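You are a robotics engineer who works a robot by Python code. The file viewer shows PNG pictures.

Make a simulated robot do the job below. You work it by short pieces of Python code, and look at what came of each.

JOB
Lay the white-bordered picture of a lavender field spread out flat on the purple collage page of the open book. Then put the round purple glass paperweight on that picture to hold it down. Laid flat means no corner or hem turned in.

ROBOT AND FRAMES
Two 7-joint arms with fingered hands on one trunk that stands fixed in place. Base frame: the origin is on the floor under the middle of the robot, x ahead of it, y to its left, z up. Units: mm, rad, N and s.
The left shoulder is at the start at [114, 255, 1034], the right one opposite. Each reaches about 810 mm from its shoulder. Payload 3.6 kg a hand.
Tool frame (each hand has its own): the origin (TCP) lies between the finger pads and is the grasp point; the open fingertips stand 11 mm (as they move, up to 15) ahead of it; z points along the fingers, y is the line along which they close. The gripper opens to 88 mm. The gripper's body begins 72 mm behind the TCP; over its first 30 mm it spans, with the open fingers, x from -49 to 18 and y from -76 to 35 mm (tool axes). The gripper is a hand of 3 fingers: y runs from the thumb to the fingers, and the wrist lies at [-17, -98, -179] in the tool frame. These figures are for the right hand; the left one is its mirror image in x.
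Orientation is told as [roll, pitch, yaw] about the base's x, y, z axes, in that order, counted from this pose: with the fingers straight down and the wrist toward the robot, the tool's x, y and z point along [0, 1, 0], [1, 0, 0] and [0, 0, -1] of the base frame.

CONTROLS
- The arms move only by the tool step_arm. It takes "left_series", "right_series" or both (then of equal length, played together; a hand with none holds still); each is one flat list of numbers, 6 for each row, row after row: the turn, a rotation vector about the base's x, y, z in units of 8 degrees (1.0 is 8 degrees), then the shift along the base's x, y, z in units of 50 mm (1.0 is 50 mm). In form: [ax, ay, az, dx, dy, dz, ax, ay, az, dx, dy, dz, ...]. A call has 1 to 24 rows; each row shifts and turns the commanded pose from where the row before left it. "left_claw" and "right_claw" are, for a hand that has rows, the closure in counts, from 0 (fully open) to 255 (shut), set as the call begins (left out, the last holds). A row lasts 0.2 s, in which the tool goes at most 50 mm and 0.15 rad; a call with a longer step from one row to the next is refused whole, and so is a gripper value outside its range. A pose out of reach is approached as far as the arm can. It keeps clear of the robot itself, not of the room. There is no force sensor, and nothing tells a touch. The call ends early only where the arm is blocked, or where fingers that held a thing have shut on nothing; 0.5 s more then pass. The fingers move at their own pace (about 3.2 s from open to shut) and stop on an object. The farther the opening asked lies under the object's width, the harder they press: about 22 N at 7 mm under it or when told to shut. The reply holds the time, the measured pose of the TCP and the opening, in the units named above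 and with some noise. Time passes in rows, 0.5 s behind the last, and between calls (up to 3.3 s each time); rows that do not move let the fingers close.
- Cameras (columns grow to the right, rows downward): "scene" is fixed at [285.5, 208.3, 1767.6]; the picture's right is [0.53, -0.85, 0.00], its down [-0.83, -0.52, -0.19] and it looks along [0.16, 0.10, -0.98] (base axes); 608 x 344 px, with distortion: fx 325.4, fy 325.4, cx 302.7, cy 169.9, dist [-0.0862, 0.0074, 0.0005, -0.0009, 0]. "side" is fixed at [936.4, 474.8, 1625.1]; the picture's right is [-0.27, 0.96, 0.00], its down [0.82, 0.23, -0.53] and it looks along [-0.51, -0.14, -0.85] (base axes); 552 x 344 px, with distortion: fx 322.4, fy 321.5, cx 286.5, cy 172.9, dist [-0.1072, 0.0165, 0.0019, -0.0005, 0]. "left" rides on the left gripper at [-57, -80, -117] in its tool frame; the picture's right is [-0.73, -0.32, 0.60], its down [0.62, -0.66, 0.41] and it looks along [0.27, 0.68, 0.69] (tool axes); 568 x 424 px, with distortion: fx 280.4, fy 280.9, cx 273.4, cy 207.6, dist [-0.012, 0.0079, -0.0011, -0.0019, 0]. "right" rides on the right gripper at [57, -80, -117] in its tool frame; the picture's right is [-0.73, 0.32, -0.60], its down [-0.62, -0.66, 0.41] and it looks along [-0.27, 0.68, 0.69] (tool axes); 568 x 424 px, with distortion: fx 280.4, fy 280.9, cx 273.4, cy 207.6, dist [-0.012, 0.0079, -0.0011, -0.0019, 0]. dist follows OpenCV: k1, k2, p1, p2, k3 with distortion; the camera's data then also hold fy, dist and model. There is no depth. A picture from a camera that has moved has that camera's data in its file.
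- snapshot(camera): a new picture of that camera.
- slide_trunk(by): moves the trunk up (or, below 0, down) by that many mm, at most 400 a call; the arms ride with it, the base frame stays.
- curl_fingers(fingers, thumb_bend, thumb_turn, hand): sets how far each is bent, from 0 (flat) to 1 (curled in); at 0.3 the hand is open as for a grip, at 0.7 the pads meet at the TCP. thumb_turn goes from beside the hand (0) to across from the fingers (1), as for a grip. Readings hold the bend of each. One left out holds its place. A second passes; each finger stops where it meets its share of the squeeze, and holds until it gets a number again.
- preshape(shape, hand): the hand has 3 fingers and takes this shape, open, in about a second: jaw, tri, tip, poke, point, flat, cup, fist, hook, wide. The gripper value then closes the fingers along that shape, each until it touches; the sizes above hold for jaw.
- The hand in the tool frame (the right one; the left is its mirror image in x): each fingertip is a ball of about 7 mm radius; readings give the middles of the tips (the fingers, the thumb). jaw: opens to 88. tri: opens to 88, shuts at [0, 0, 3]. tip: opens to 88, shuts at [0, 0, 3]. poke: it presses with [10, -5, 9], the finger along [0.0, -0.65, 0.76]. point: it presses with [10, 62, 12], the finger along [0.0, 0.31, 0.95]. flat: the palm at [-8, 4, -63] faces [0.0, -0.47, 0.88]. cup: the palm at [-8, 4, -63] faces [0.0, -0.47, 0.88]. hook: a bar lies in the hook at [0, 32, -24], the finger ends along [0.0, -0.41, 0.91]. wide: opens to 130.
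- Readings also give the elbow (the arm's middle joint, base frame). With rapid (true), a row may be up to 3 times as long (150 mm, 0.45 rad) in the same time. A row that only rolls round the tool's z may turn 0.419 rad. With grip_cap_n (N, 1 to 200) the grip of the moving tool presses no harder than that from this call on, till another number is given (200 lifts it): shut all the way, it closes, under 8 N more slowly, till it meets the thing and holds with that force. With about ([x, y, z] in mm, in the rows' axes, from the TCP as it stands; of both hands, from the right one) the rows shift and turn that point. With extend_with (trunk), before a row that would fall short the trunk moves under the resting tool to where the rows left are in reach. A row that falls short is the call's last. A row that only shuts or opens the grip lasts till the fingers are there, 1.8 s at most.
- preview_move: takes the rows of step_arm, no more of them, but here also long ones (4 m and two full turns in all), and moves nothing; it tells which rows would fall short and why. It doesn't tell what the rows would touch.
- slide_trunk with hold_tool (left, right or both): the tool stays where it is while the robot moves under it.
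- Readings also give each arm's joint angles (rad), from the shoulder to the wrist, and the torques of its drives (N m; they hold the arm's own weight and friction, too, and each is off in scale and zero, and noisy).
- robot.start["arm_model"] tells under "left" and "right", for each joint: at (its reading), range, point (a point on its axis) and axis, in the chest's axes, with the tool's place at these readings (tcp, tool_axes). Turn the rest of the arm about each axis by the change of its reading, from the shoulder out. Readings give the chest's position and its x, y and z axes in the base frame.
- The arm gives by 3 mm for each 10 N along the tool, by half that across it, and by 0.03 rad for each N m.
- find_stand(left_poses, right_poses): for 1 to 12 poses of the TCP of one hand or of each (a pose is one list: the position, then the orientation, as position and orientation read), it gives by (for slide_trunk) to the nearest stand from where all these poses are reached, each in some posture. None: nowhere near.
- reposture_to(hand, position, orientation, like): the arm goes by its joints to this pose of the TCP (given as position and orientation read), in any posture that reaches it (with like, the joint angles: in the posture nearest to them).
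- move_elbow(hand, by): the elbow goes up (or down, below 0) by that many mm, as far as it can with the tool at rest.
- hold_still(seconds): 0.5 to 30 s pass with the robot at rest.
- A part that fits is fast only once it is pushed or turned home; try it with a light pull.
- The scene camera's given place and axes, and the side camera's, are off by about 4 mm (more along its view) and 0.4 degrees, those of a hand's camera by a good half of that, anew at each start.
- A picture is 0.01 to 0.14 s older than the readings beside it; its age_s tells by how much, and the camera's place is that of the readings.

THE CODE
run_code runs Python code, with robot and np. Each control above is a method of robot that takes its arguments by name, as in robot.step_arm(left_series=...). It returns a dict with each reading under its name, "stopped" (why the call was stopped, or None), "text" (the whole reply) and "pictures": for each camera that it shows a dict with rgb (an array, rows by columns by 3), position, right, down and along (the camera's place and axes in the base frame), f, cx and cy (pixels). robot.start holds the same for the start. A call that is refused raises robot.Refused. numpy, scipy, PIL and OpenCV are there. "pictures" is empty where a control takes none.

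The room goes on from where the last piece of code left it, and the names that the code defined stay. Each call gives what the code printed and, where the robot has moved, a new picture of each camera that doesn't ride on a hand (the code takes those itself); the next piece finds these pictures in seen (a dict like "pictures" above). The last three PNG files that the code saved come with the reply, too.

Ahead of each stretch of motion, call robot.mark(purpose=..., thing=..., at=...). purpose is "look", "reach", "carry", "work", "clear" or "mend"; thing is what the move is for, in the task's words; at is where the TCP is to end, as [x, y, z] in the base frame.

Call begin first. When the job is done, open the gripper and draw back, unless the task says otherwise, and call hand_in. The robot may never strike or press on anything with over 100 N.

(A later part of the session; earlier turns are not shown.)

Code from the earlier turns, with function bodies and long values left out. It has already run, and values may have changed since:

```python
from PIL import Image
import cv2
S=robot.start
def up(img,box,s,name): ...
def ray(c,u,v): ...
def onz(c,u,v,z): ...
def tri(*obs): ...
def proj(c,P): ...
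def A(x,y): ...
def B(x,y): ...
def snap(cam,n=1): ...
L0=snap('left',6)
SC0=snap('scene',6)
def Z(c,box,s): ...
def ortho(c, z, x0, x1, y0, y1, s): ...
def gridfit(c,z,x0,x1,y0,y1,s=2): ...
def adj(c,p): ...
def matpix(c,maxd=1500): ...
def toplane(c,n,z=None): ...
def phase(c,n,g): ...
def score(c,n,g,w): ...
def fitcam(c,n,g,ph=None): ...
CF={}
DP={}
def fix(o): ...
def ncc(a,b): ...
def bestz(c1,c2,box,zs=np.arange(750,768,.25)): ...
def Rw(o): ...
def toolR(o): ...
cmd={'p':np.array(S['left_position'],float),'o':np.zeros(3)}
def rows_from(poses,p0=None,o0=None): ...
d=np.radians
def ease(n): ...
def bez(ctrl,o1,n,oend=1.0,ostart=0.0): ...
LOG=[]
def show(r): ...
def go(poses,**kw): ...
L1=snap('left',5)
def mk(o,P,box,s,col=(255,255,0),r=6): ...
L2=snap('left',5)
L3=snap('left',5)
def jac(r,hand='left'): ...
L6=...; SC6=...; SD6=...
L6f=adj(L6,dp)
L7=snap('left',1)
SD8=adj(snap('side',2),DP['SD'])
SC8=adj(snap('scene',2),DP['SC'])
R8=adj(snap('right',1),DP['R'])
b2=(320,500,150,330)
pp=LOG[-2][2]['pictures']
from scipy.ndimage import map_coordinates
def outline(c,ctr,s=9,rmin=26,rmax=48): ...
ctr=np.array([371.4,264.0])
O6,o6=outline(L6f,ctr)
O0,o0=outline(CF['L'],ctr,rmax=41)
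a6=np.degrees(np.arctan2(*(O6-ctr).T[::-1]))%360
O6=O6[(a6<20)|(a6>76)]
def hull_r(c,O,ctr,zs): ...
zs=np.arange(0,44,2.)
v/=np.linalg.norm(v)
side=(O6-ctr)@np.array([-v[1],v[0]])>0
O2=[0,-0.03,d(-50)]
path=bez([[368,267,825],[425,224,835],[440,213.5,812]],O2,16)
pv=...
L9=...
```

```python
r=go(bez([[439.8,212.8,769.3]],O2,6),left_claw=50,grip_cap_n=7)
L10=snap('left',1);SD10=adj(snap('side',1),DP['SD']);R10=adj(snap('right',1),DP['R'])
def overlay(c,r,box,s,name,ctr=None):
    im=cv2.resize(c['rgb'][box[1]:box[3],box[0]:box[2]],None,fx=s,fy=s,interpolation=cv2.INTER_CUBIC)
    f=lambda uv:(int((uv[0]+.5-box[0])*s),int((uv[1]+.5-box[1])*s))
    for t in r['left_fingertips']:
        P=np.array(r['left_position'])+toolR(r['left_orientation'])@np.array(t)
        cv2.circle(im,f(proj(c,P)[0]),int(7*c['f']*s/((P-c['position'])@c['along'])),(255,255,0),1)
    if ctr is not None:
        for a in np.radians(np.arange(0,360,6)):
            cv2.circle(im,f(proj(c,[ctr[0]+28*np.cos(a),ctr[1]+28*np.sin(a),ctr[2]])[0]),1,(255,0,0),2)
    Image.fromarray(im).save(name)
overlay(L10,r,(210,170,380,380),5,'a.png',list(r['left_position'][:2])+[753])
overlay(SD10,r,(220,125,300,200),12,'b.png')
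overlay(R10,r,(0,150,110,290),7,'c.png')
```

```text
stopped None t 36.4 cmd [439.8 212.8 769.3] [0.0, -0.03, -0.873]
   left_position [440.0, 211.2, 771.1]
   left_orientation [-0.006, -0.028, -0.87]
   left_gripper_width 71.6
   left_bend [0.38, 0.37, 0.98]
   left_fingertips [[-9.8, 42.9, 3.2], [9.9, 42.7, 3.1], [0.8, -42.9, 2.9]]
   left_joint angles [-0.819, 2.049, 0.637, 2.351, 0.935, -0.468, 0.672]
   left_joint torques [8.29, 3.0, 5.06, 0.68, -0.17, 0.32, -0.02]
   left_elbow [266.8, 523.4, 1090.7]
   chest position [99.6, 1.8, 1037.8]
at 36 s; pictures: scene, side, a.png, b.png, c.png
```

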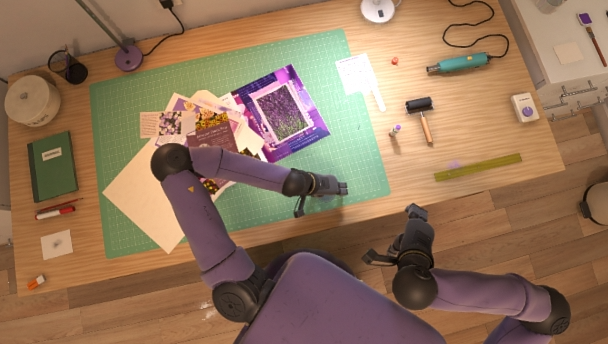

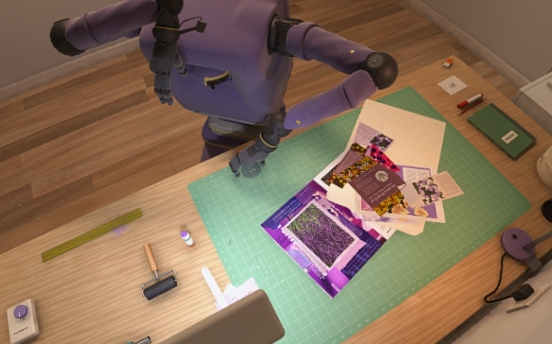

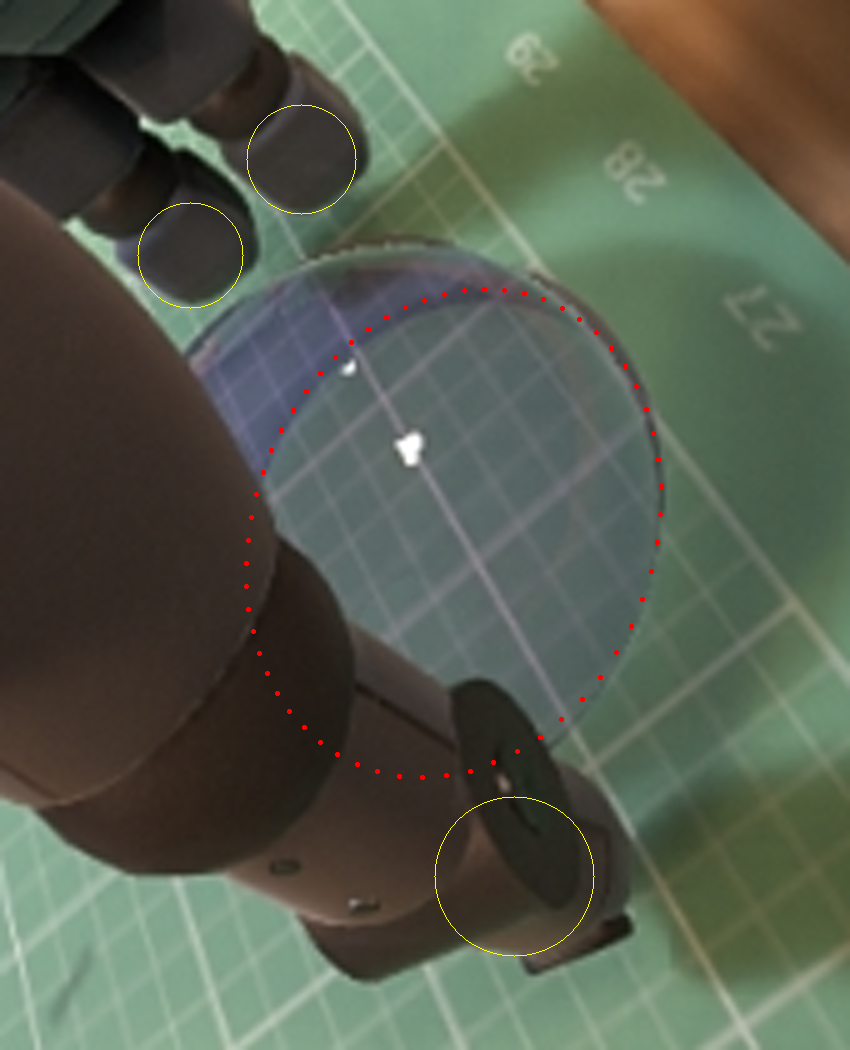

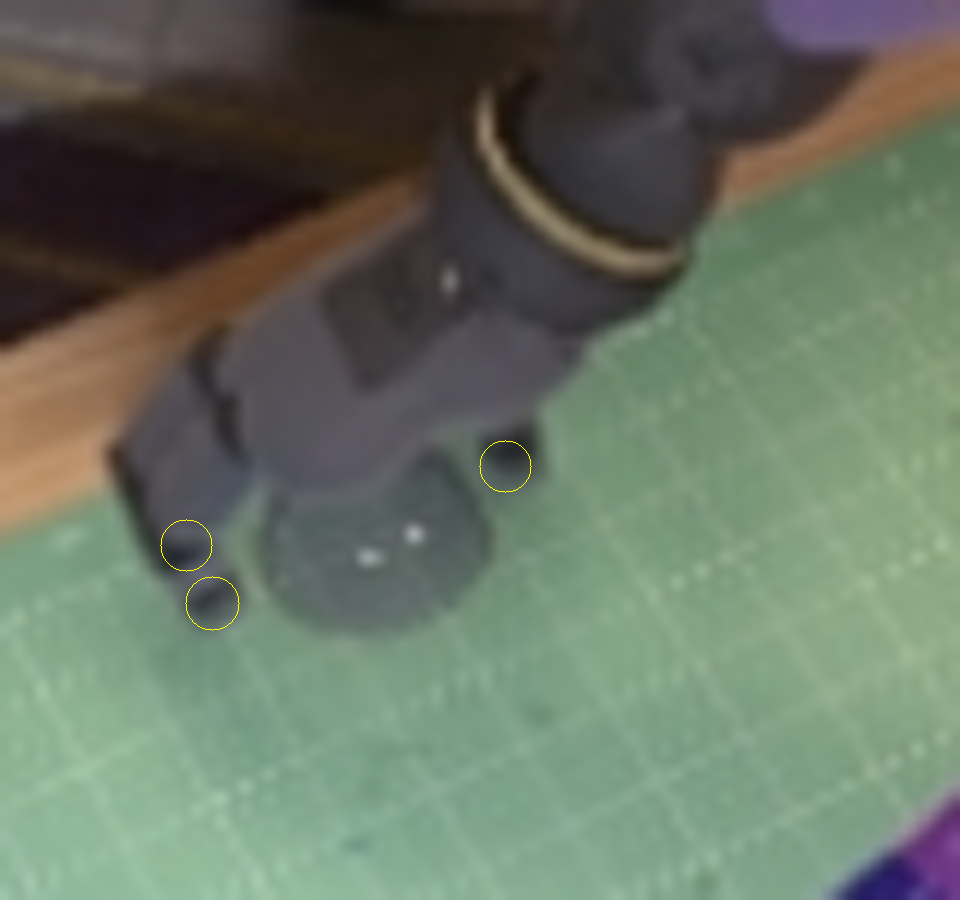

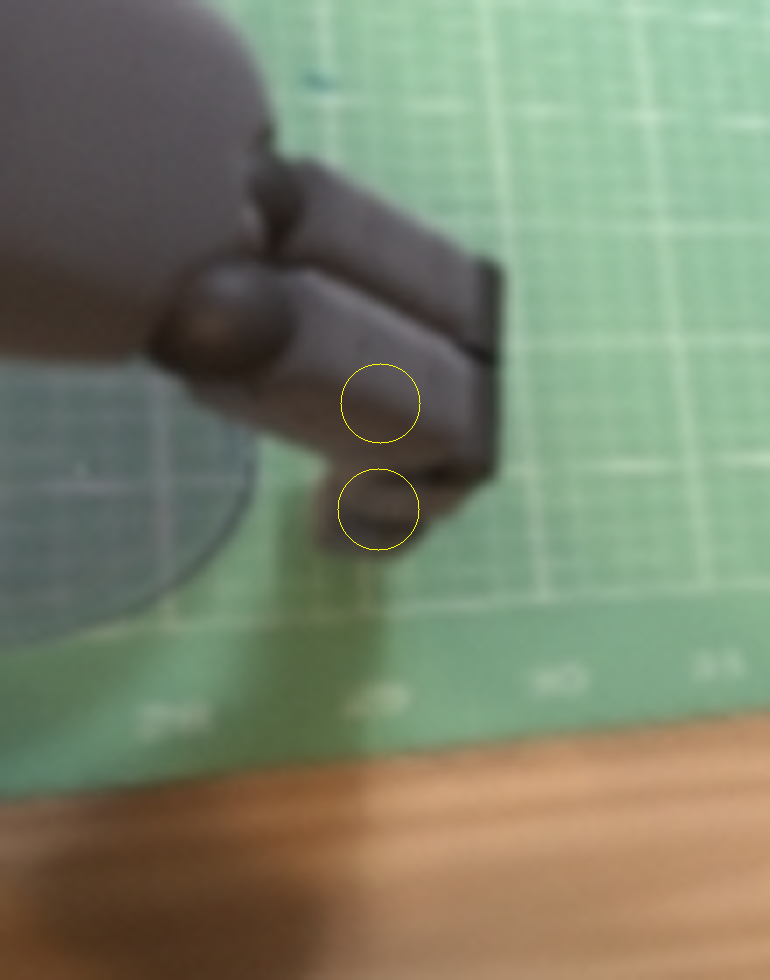

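```python
def tcp_from_cam(c):
    n,g=matpix(c,300);dp=fitcam(c,n,g);cf=adj(c,dp)
    M=np.array([[-0.7362,-0.3188,0.597],[0.6223,-0.6655,0.4121],[0.2659,0.6749,0.6884]])
    R0_=np.stack([L0['right'],L0['down'],L0['along']])@toolR(S['left_orientation'])
    Rt=np.stack([cf['right'],cf['down'],cf['along']],1)@R0_
    return cf,cf['position']-Rt@np.array([-57,-80,-117.])
for c,i in ((L1,0),(L2,1),(L3,2),(L6,6),(L7,8),(L9,9),(L10,10)):
    cf,p=tcp_from_cam(c);print(LOG[i][0],LOG[i][2]['left_position'],p)
L10f=cf
o=ortho(L10f,753,390,500,155,265,9);mk(o,(438.8,214.8),(390,500,155,265),9,(255,0,0),250);Image.fromarray(o).save('a.png')
```

```text
[596. 324. 785.] [596.3, 322.6, 784.8] [594.4 324.9 784.5]
[596.  324.  766.5] [596.3, 323.3, 767.9] [593.5 325.5 766.7]
[596. 324. 765.] [596.4, 322.8, 767.4] [593.4 325.4 766.4]
[371. 264. 830.] [370.6, 262.2, 830.3] [371.3 265.  830.7]
[372.3 263.8 769.5] [373.1, 263.7, 769.6] [372.6 265.3 769.1]
[440.  213.5 812. ] [439.9, 211.6, 812.3] [439.3 215.3 812.5]
[439.8 212.8 769.3] [440.0, 211.2, 771.1] [439.2 214.2 769.9]
at 36 s; pictures: a.png
```

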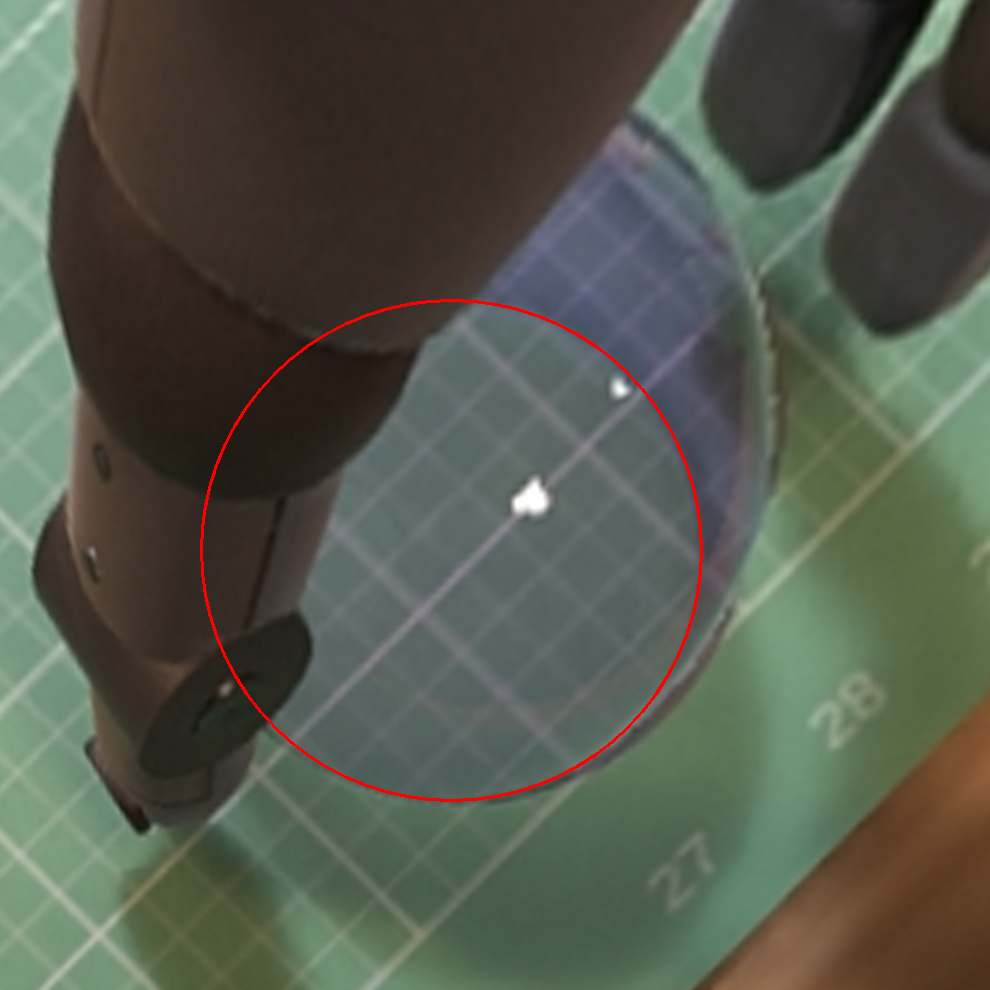

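```python
O3=[0,0,d(-50)]
robot.mark(purpose='mend',thing='round purple glass paperweight',at=[440,213,765])
r=go(bez([[439.6,213.2,764.8]],O3,2))
r=go([(cmd['p'],cmd['o'])]*2,left_claw=108,grip_cap_n=7)
L11=snap('left',1);R11=adj(snap('right',1),DP['R']);SD11=adj(snap('side',1),DP['SD'])
L11f,p=tcp_from_cam(L11);print(p)
overlay(L11,r,(210,170,380,380),5,'a.png',list(r['left_position'][:2])+[753])
overlay(SD11,r,(220,125,300,200),12,'b.png')
overlay(R11,r,(0,150,110,290),7,'c.png')
```

```text
stopped None t 37.0 cmd [439.6 213.2 764.8] [0.0, 0.0, -0.873]
   left_position [440.4, 211.4, 764.5]
   left_orientation [-0.004, -0.002, -0.87]
   left_gripper_width 71.6
   left_bend [0.38, 0.37, 0.98]
   left_fingertips [[-9.8, 42.9, 3.2], [9.9, 42.7, 3.1], [0.8, -42.9, 2.9]]
   left_joint angles [-0.826, 2.077, 0.635, 2.339, 0.946, -0.48, 0.677]
   left_joint torques [8.61, 3.38, 4.93, 0.23, 0.0, 0.3, -0.01]
   left_elbow [271.8, 518.3, 1092.9]
   chest position [99.7, 1.7, 1037.7]
stopped None t 38.4 cmd [439.6 213.2 764.8] [0.0, 0.0, -0.873]
   left_position [440.2, 211.4, 764.8]
   left_orientation [-0.004, -0.002, -0.87]
   left_gripper_width 54.9
   left_bend [0.45, 0.45, 0.99]
   left_fingertips [[-9.9, 35.3, 3.0], [10.3, 35.2, 2.8], [0.5, -34.5, 3.3]]
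   left_joint angles [-0.824, 2.075, 0.635, 2.339, 0.946, -0.48, 0.677]
   left_joint torques [8.8, 3.49, 4.85, 0.37, -0.11, 0.39, -0.05]
   left_elbow [271.6, 520.4, 1093.2]
   chest position [99.6, 1.8, 1037.8]
[439.5 214.6 765.5]
at 38 s; pictures: scene, side, a.png, b.png, c.png
```

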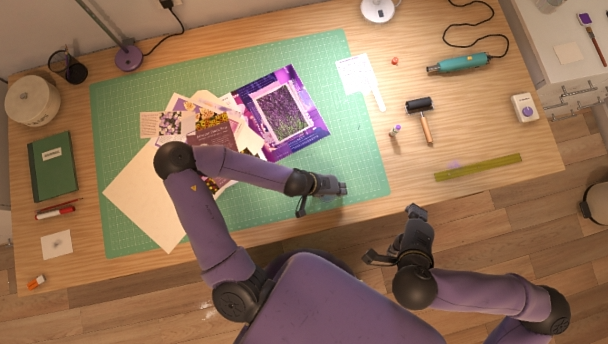

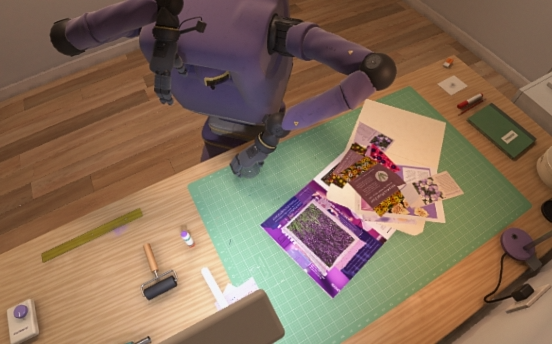

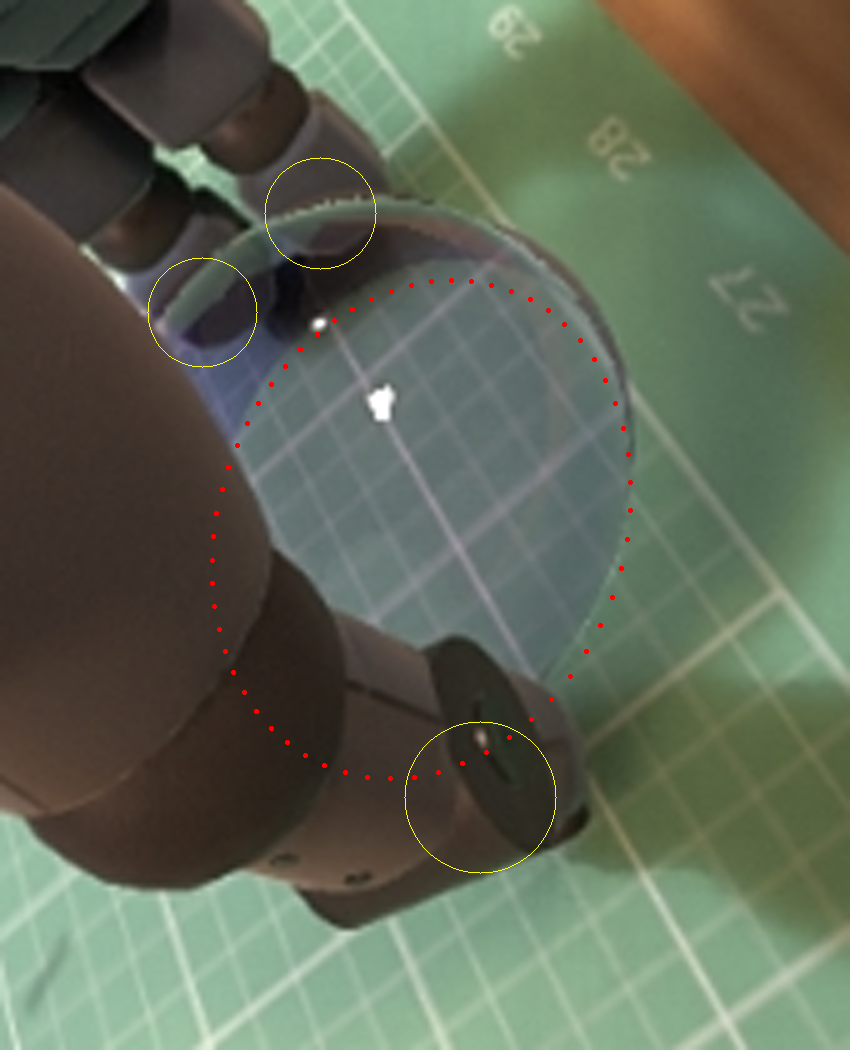

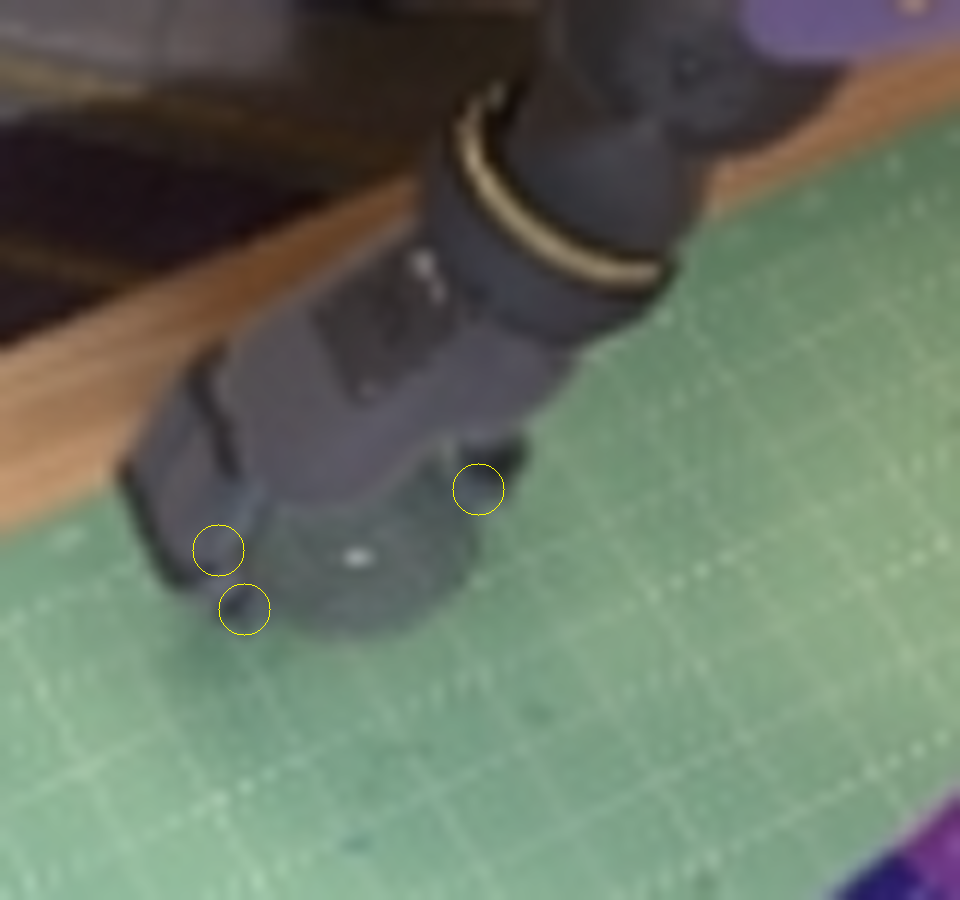

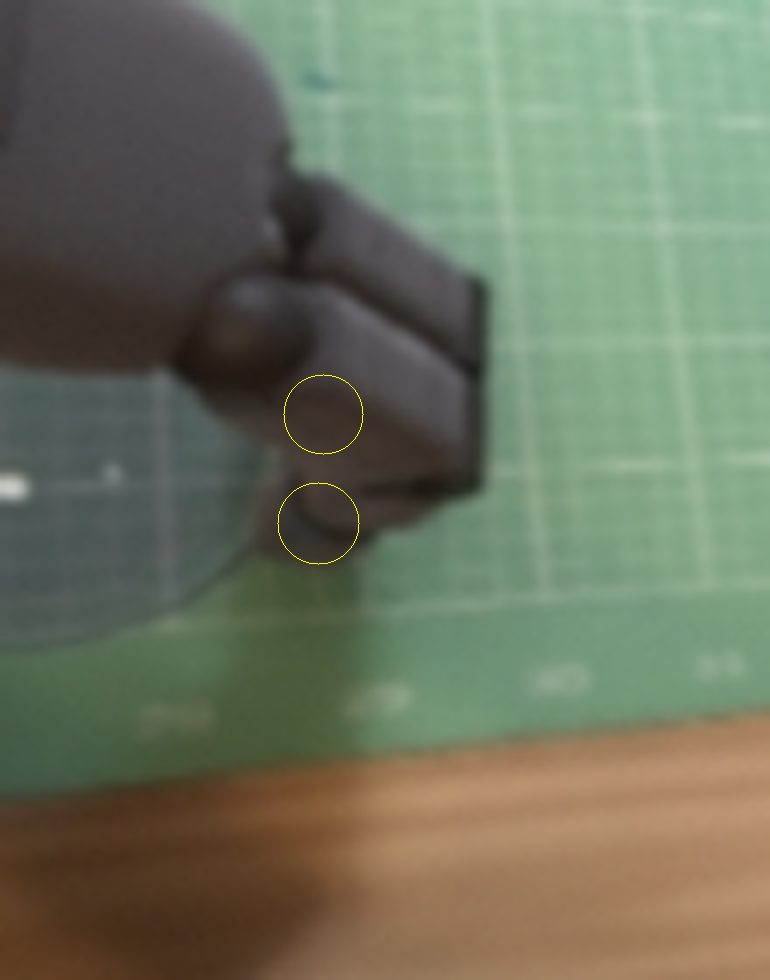

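```python
robot.mark(purpose='carry',thing='round purple glass paperweight',at=[591,474,769])
r=go(bez([[439.8,213.8,783]],O3,5))
L12=snap('left',1)
L12f,p=tcp_from_cam(L12);print(p)
def pair(cs,name):
    Image.fromarray(np.hstack([cv2.resize(c['rgb'][170:380,210:380],None,fx=4,fy=4,interpolation=cv2.INTER_CUBIC) for c in cs])).save(name)
pair((L11,L12),'a.png')
```

```text
stopped None t 39.8 cmd [439.8 213.8 783. ] [0.0, 0.0, -0.873]
   left_position [439.1, 212.8, 784.0]
   left_orientation [-0.004, -0.002, -0.87]
   left_gripper_width 54.5
   left_bend [0.45, 0.45, 0.99]
   left_fingertips [[-9.7, 36.2, 3.2], [9.6, 34.6, 3.9], [0.5, -34.5, 3.3]]
   left_joint angles [-0.733, 2.072, 0.602, 2.36, 1.04, -0.485, 0.627]
   left_joint torques [9.74, 3.5, 5.11, 0.37, -0.04, 0.54, -0.08]
   left_elbow [260.5, 520.7, 1104.9]
   chest position [99.7, 1.8, 1037.7]
[438.8 215.6 782.8]
at 40 s; pictures: scene, side, a.png
```

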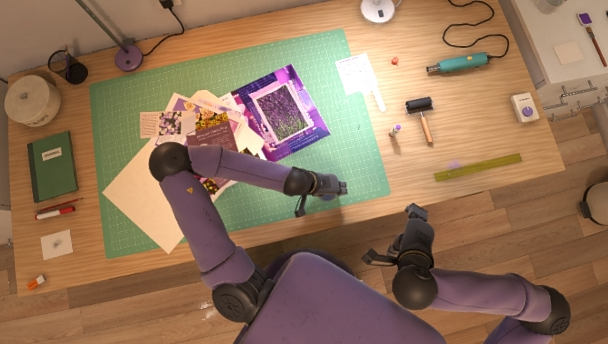

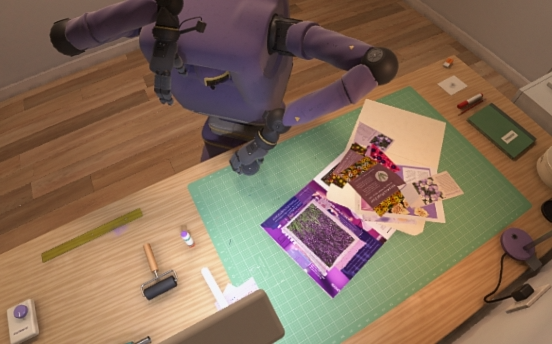

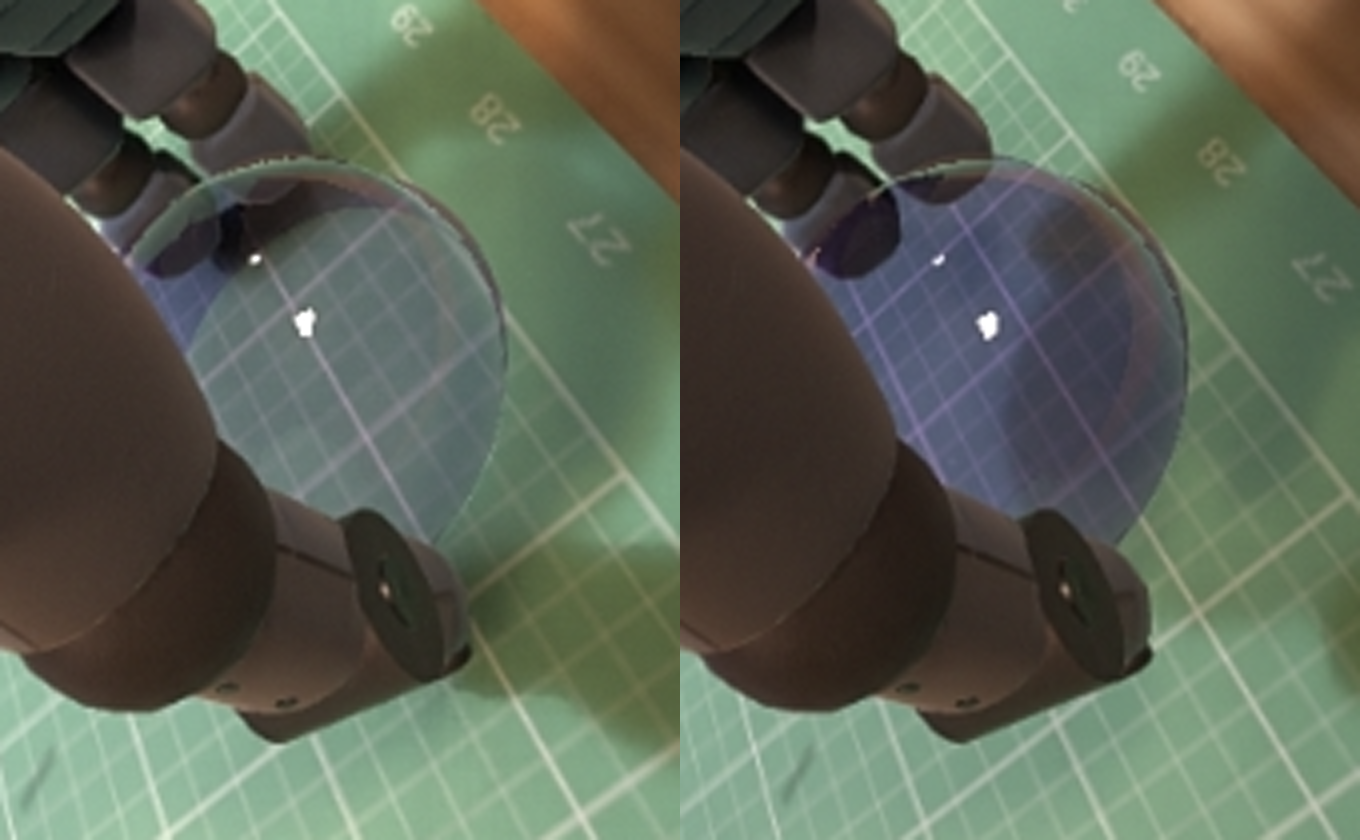

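```python
O4=[0,0,d(-35)]
path=bez([[445,222,808],[590,472.5,812],[590,472.5,805],[590,472.5,795],[590,472.5,769.5]],O4,24,oend=.85)
print(np.array([p for p,o in path])[-8:])
pv=robot.preview_move(left_series=rows_from(path));print(pv['text'])
if pv['text'].startswith('every'):
    robot.mark(purpose='carry',thing='round purple glass paperweight',at=[590,472,769])
    r=go(path)
    L13=snap('left',1)
    pair((L11,L12,L13),'a.png');up(L13['rgb'],(0,0,568,424),2,'b.png')
```

```text
[[567.7 434.  803.6]
 [575.7 447.8 801.8]
 [582.7 459.9 798.7]
 [588.  469.1 792.7]
 [589.8 472.2 783.4]
 [590.  472.5 775.9]
 [590.  472.5 771.1]
 [590.  472.5 769.5]]
every row is in reach
left fingertips at the last pose, as now bent (base frame): [[613.0, 443.0, 766.0], [624.0, 460.0, 766.0], [561.0, 491.0, 767.0]]
stopped None t 45.1 cmd [590.  472.5 769.5] [0.0, 0.0, -0.611]
   left_position [589.9, 470.7, 770.1]
   left_orientation [0.001, -0.004, -0.608]
   left_gripper_width 54.5
   left_bend [0.45, 0.45, 0.99]
   left_fingertips [[-9.7, 36.2, 3.2], [9.6, 34.6, 3.9], [0.5, -34.5, 3.3]]
   left_joint angles [-0.932, 1.955, 0.74, 1.393, 2.347, -0.625, -0.871]
   left_joint torques [11.56, 4.13, 5.89, -1.17, 0.24, 0.34, 0.0]
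   left_elbow [250.4, 536.6, 1065.8]
   chest position [100.2, 2.6, 1036.9]
at 45 s; pictures: scene, side, b.png
```

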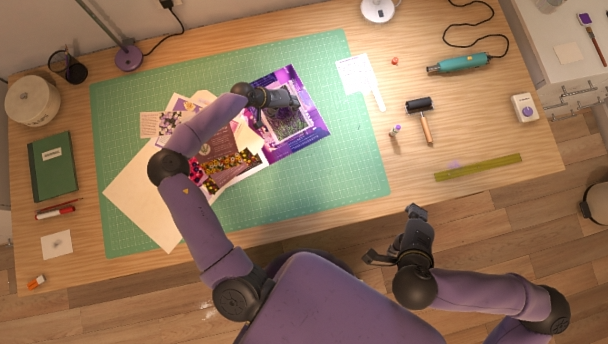

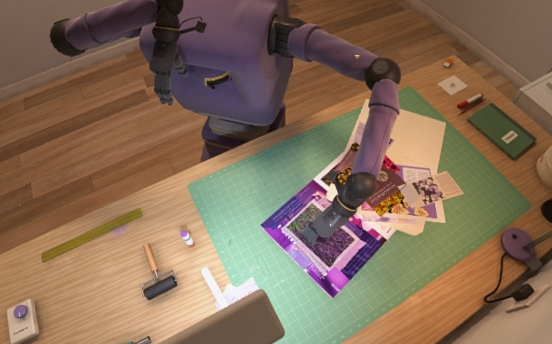

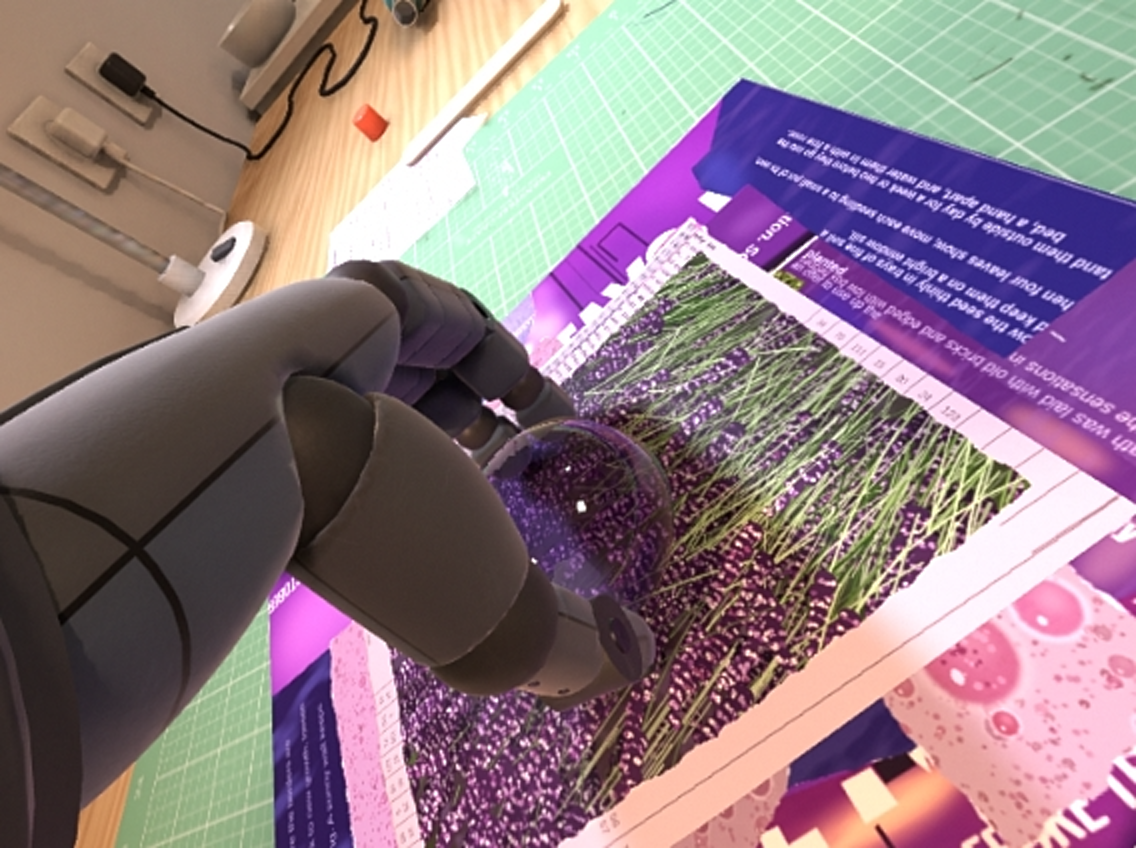

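```python
L13f,p=tcp_from_cam(L13);print(p, 'base z',753+p[2]-765.5)
for bx_ in [(520,560,410,460),(560,590,385,420),(480,520,380,410)]:
    print(bx_,bestz(L13f,SD6,bx_),bestz(SC6,SD6,bx_))
pair((L12,L13),'a.png')
```

```text
[589.7 473.9 769.6] base z 757.0890325935814
(520, 560, 410, 460) (np.float64(756.25), np.float64(0.81)) (np.float64(757.75), np.float64(0.92))
(560, 590, 385, 420) (np.float64(756.75), np.float64(0.96)) (np.float64(757.5), np.float64(0.96))
(480, 520, 380, 410) (np.float64(755.75), np.float64(0.42)) (np.float64(757.0), np.float64(0.93))
at 45 s; pictures: a.png
```

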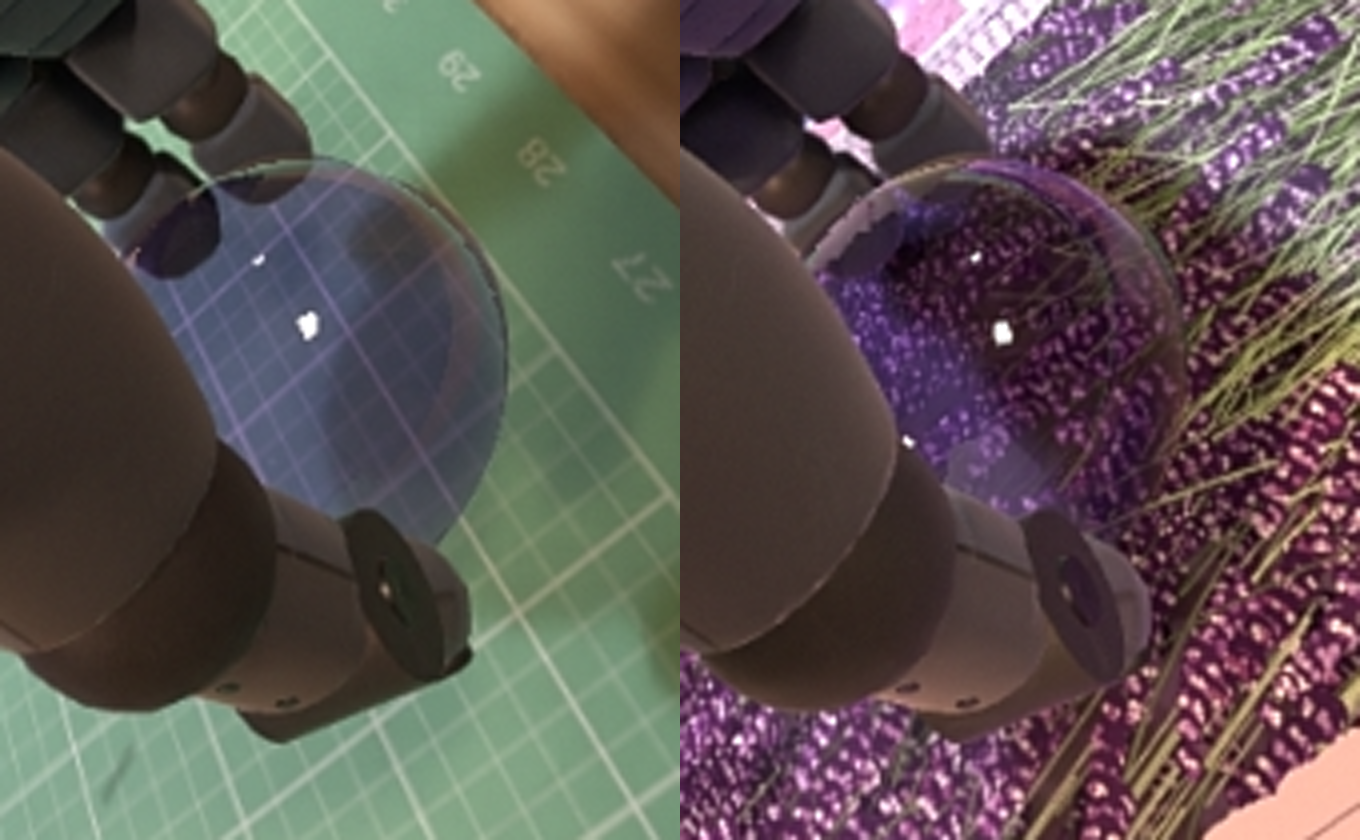

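```python
END=[480,500,930]
robot.mark(purpose='clear',thing='round purple glass paperweight',at=END)
path=bez([[590,472.5,840],[588,473,900],END],O4,12)
pv=robot.preview_move(left_series=rows_from(path));print(pv['text'])
r=go([(cmd['p'],cmd['o'])]*2,left_claw=0)
if r['left_gripper_width']>68 and pv['text'].startswith('every'):
    r=go(path)
    L14=snap('left',1);SD14=adj(snap('side',2),DP['SD']);SC14=adj(snap('scene',2),DP['SC'])
    up(L14['rgb'],(0,0,568,424),2,'a.png')
    bx=(400,780,260,680)
    Image.fromarray(np.hstack([ortho(c,757,*bx,2) for c in (SD14,SC14)])).save('b.png')
    Image.fromarray(np.vstack([cv2.resize(c['rgb'],None,fx=2,fy=2,interpolation=cv2.INTER_CUBIC) for c in (SC0,SC14)])).save('c.png')
```

```text
every row is in reach
left fingertips at the last pose, as now bent (base frame): [[503.0, 471.0, 926.0], [514.0, 487.0, 926.0], [451.0, 519.0, 927.0]]
stopped None t 46.7 cmd [590.  472.5 769.5] [0.0, 0.0, -0.611]
   left_position [589.6, 470.8, 770.3]
   left_orientation [0.001, -0.004, -0.608]
   left_gripper_width 83.2
   left_bend [0.3, 0.34, 0.97]
   left_fingertips [[-9.5, 51.3, 4.1], [9.9, 50.5, 4.3], [-1.2, -52.5, 0.8]]
   left_joint angles [-0.93, 1.955, 0.738, 1.393, 2.347, -0.625, -0.871]
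   left_joint torques [10.49, 4.57, 5.61, -1.23, 0.24, 0.25, -0.07]
   left_elbow [250.4, 536.6, 1065.8]
   chest position [100.1, 2.5, 1036.9]
stopped None t 49.9 cmd [480. 500. 930.] [0.0, 0.0, -0.611]
   left_position [479.6, 498.1, 929.9]
   left_orientation [0.001, -0.003, -0.608]
   left_gripper_width 83.2
   left_bend [0.3, 0.34, 0.97]
   left_fingertips [[-9.5, 51.3, 4.1], [9.9, 50.5, 4.3], [-1.2, -52.5, 0.8]]
   left_joint angles [-0.194, 1.484, 0.771, 1.731, 1.845, -1.326, -0.489]
   left_joint torques [6.26, 11.12, 6.42, 0.26, 0.2, 0.31, -0.04]
   left_elbow [127.0, 568.0, 1019.8]
   chest position [99.7, 2.6, 1036.9]
at 53 s; pictures: scene, side, a.png, b.png, c.png
```

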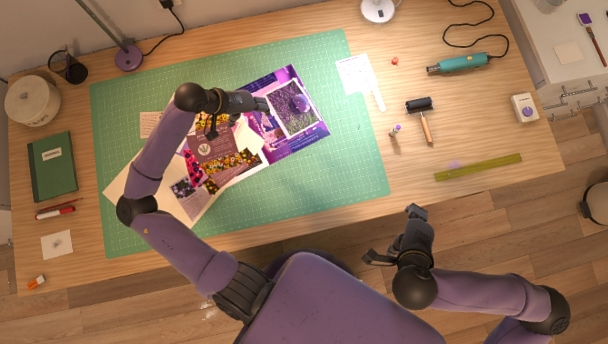

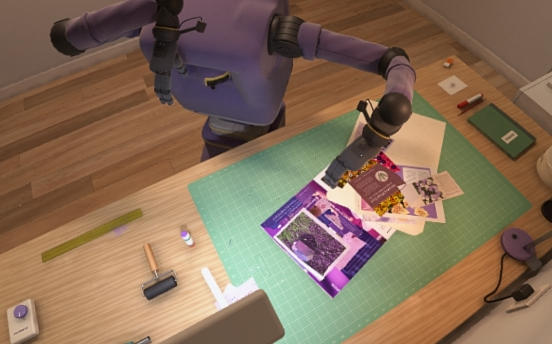

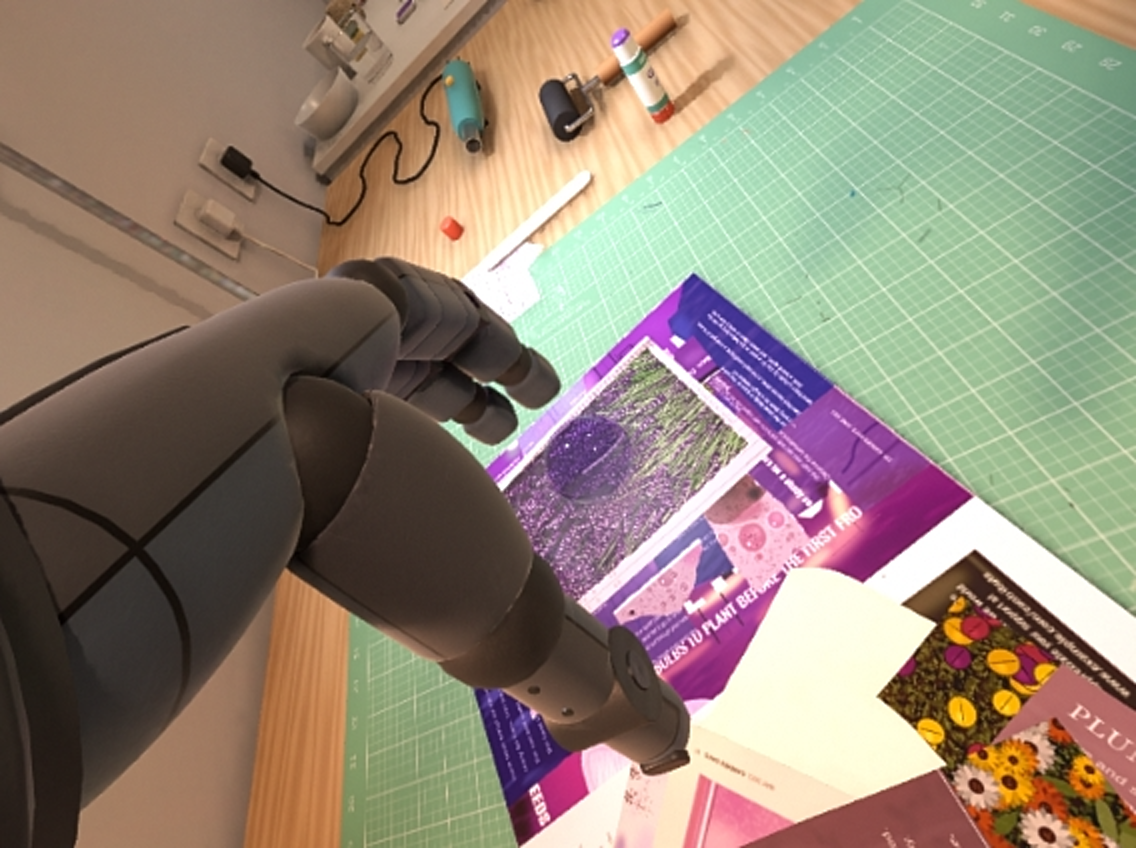

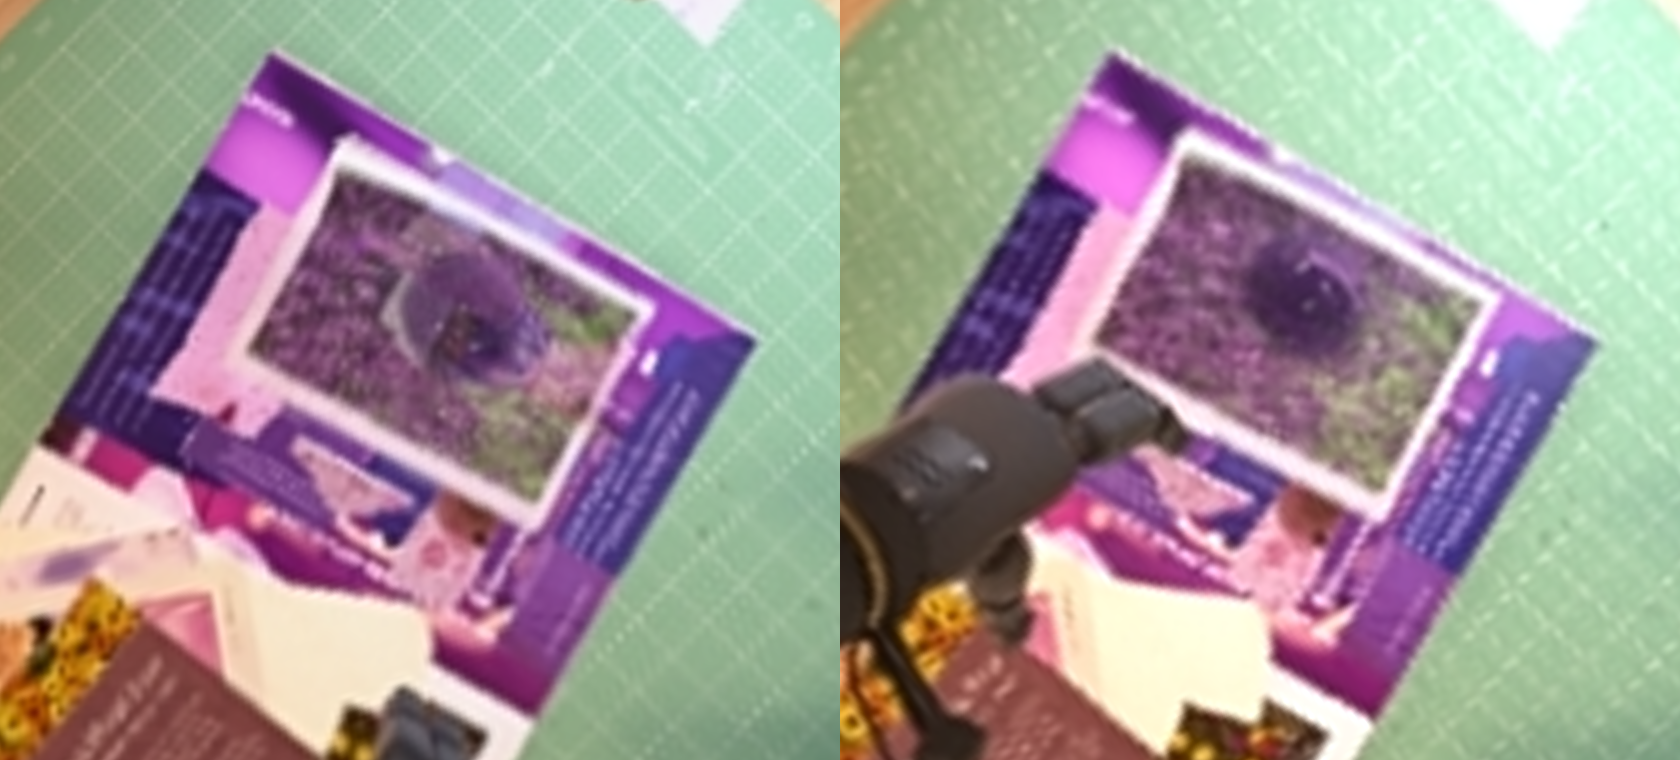

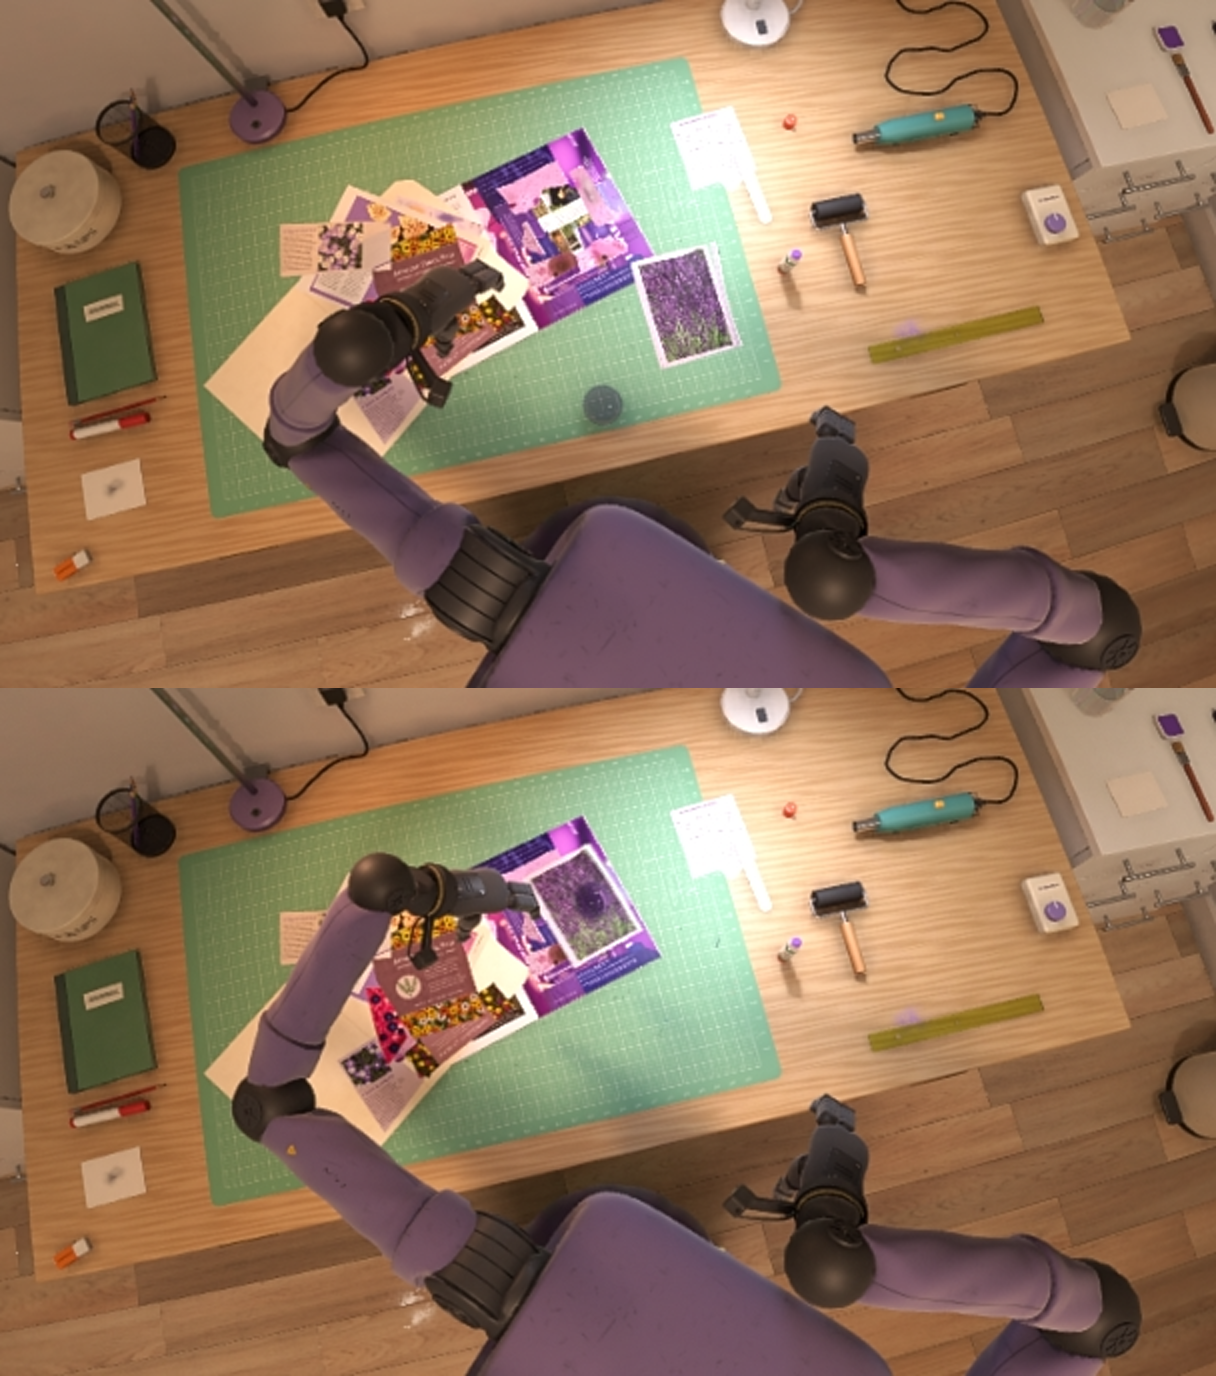

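```python
L15=snap('left',4);SD15=adj(snap('side',4),DP['SD']);SC15=adj(snap('scene',4),DP['SC'])
n,g=matpix(L15,450);L15f=adj(L15,fitcam(L15,n,g))
Image.fromarray(np.hstack([cv2.resize(c['rgb'][155:315,235:395],None,fx=6,fy=6,interpolation=cv2.INTER_CUBIC) for c in (L14,L15)])).save('a.png')
Image.fromarray(np.hstack([cv2.resize(c['rgb'][190:300,258:368],None,fx=6,fy=6,interpolation=cv2.INTER_CUBIC) for c in (SD6,SD14,SD15)])).save('b.png')
Image.fromarray(np.hstack([cv2.resize(c['rgb'][60:160,240:340],None,fx=6,fy=6,interpolation=cv2.INTER_CUBIC) for c in (SC6,SC14,SC15)])).save('c.png')
```

```text
at 63 s; pictures: a.png, b.png, c.png
```

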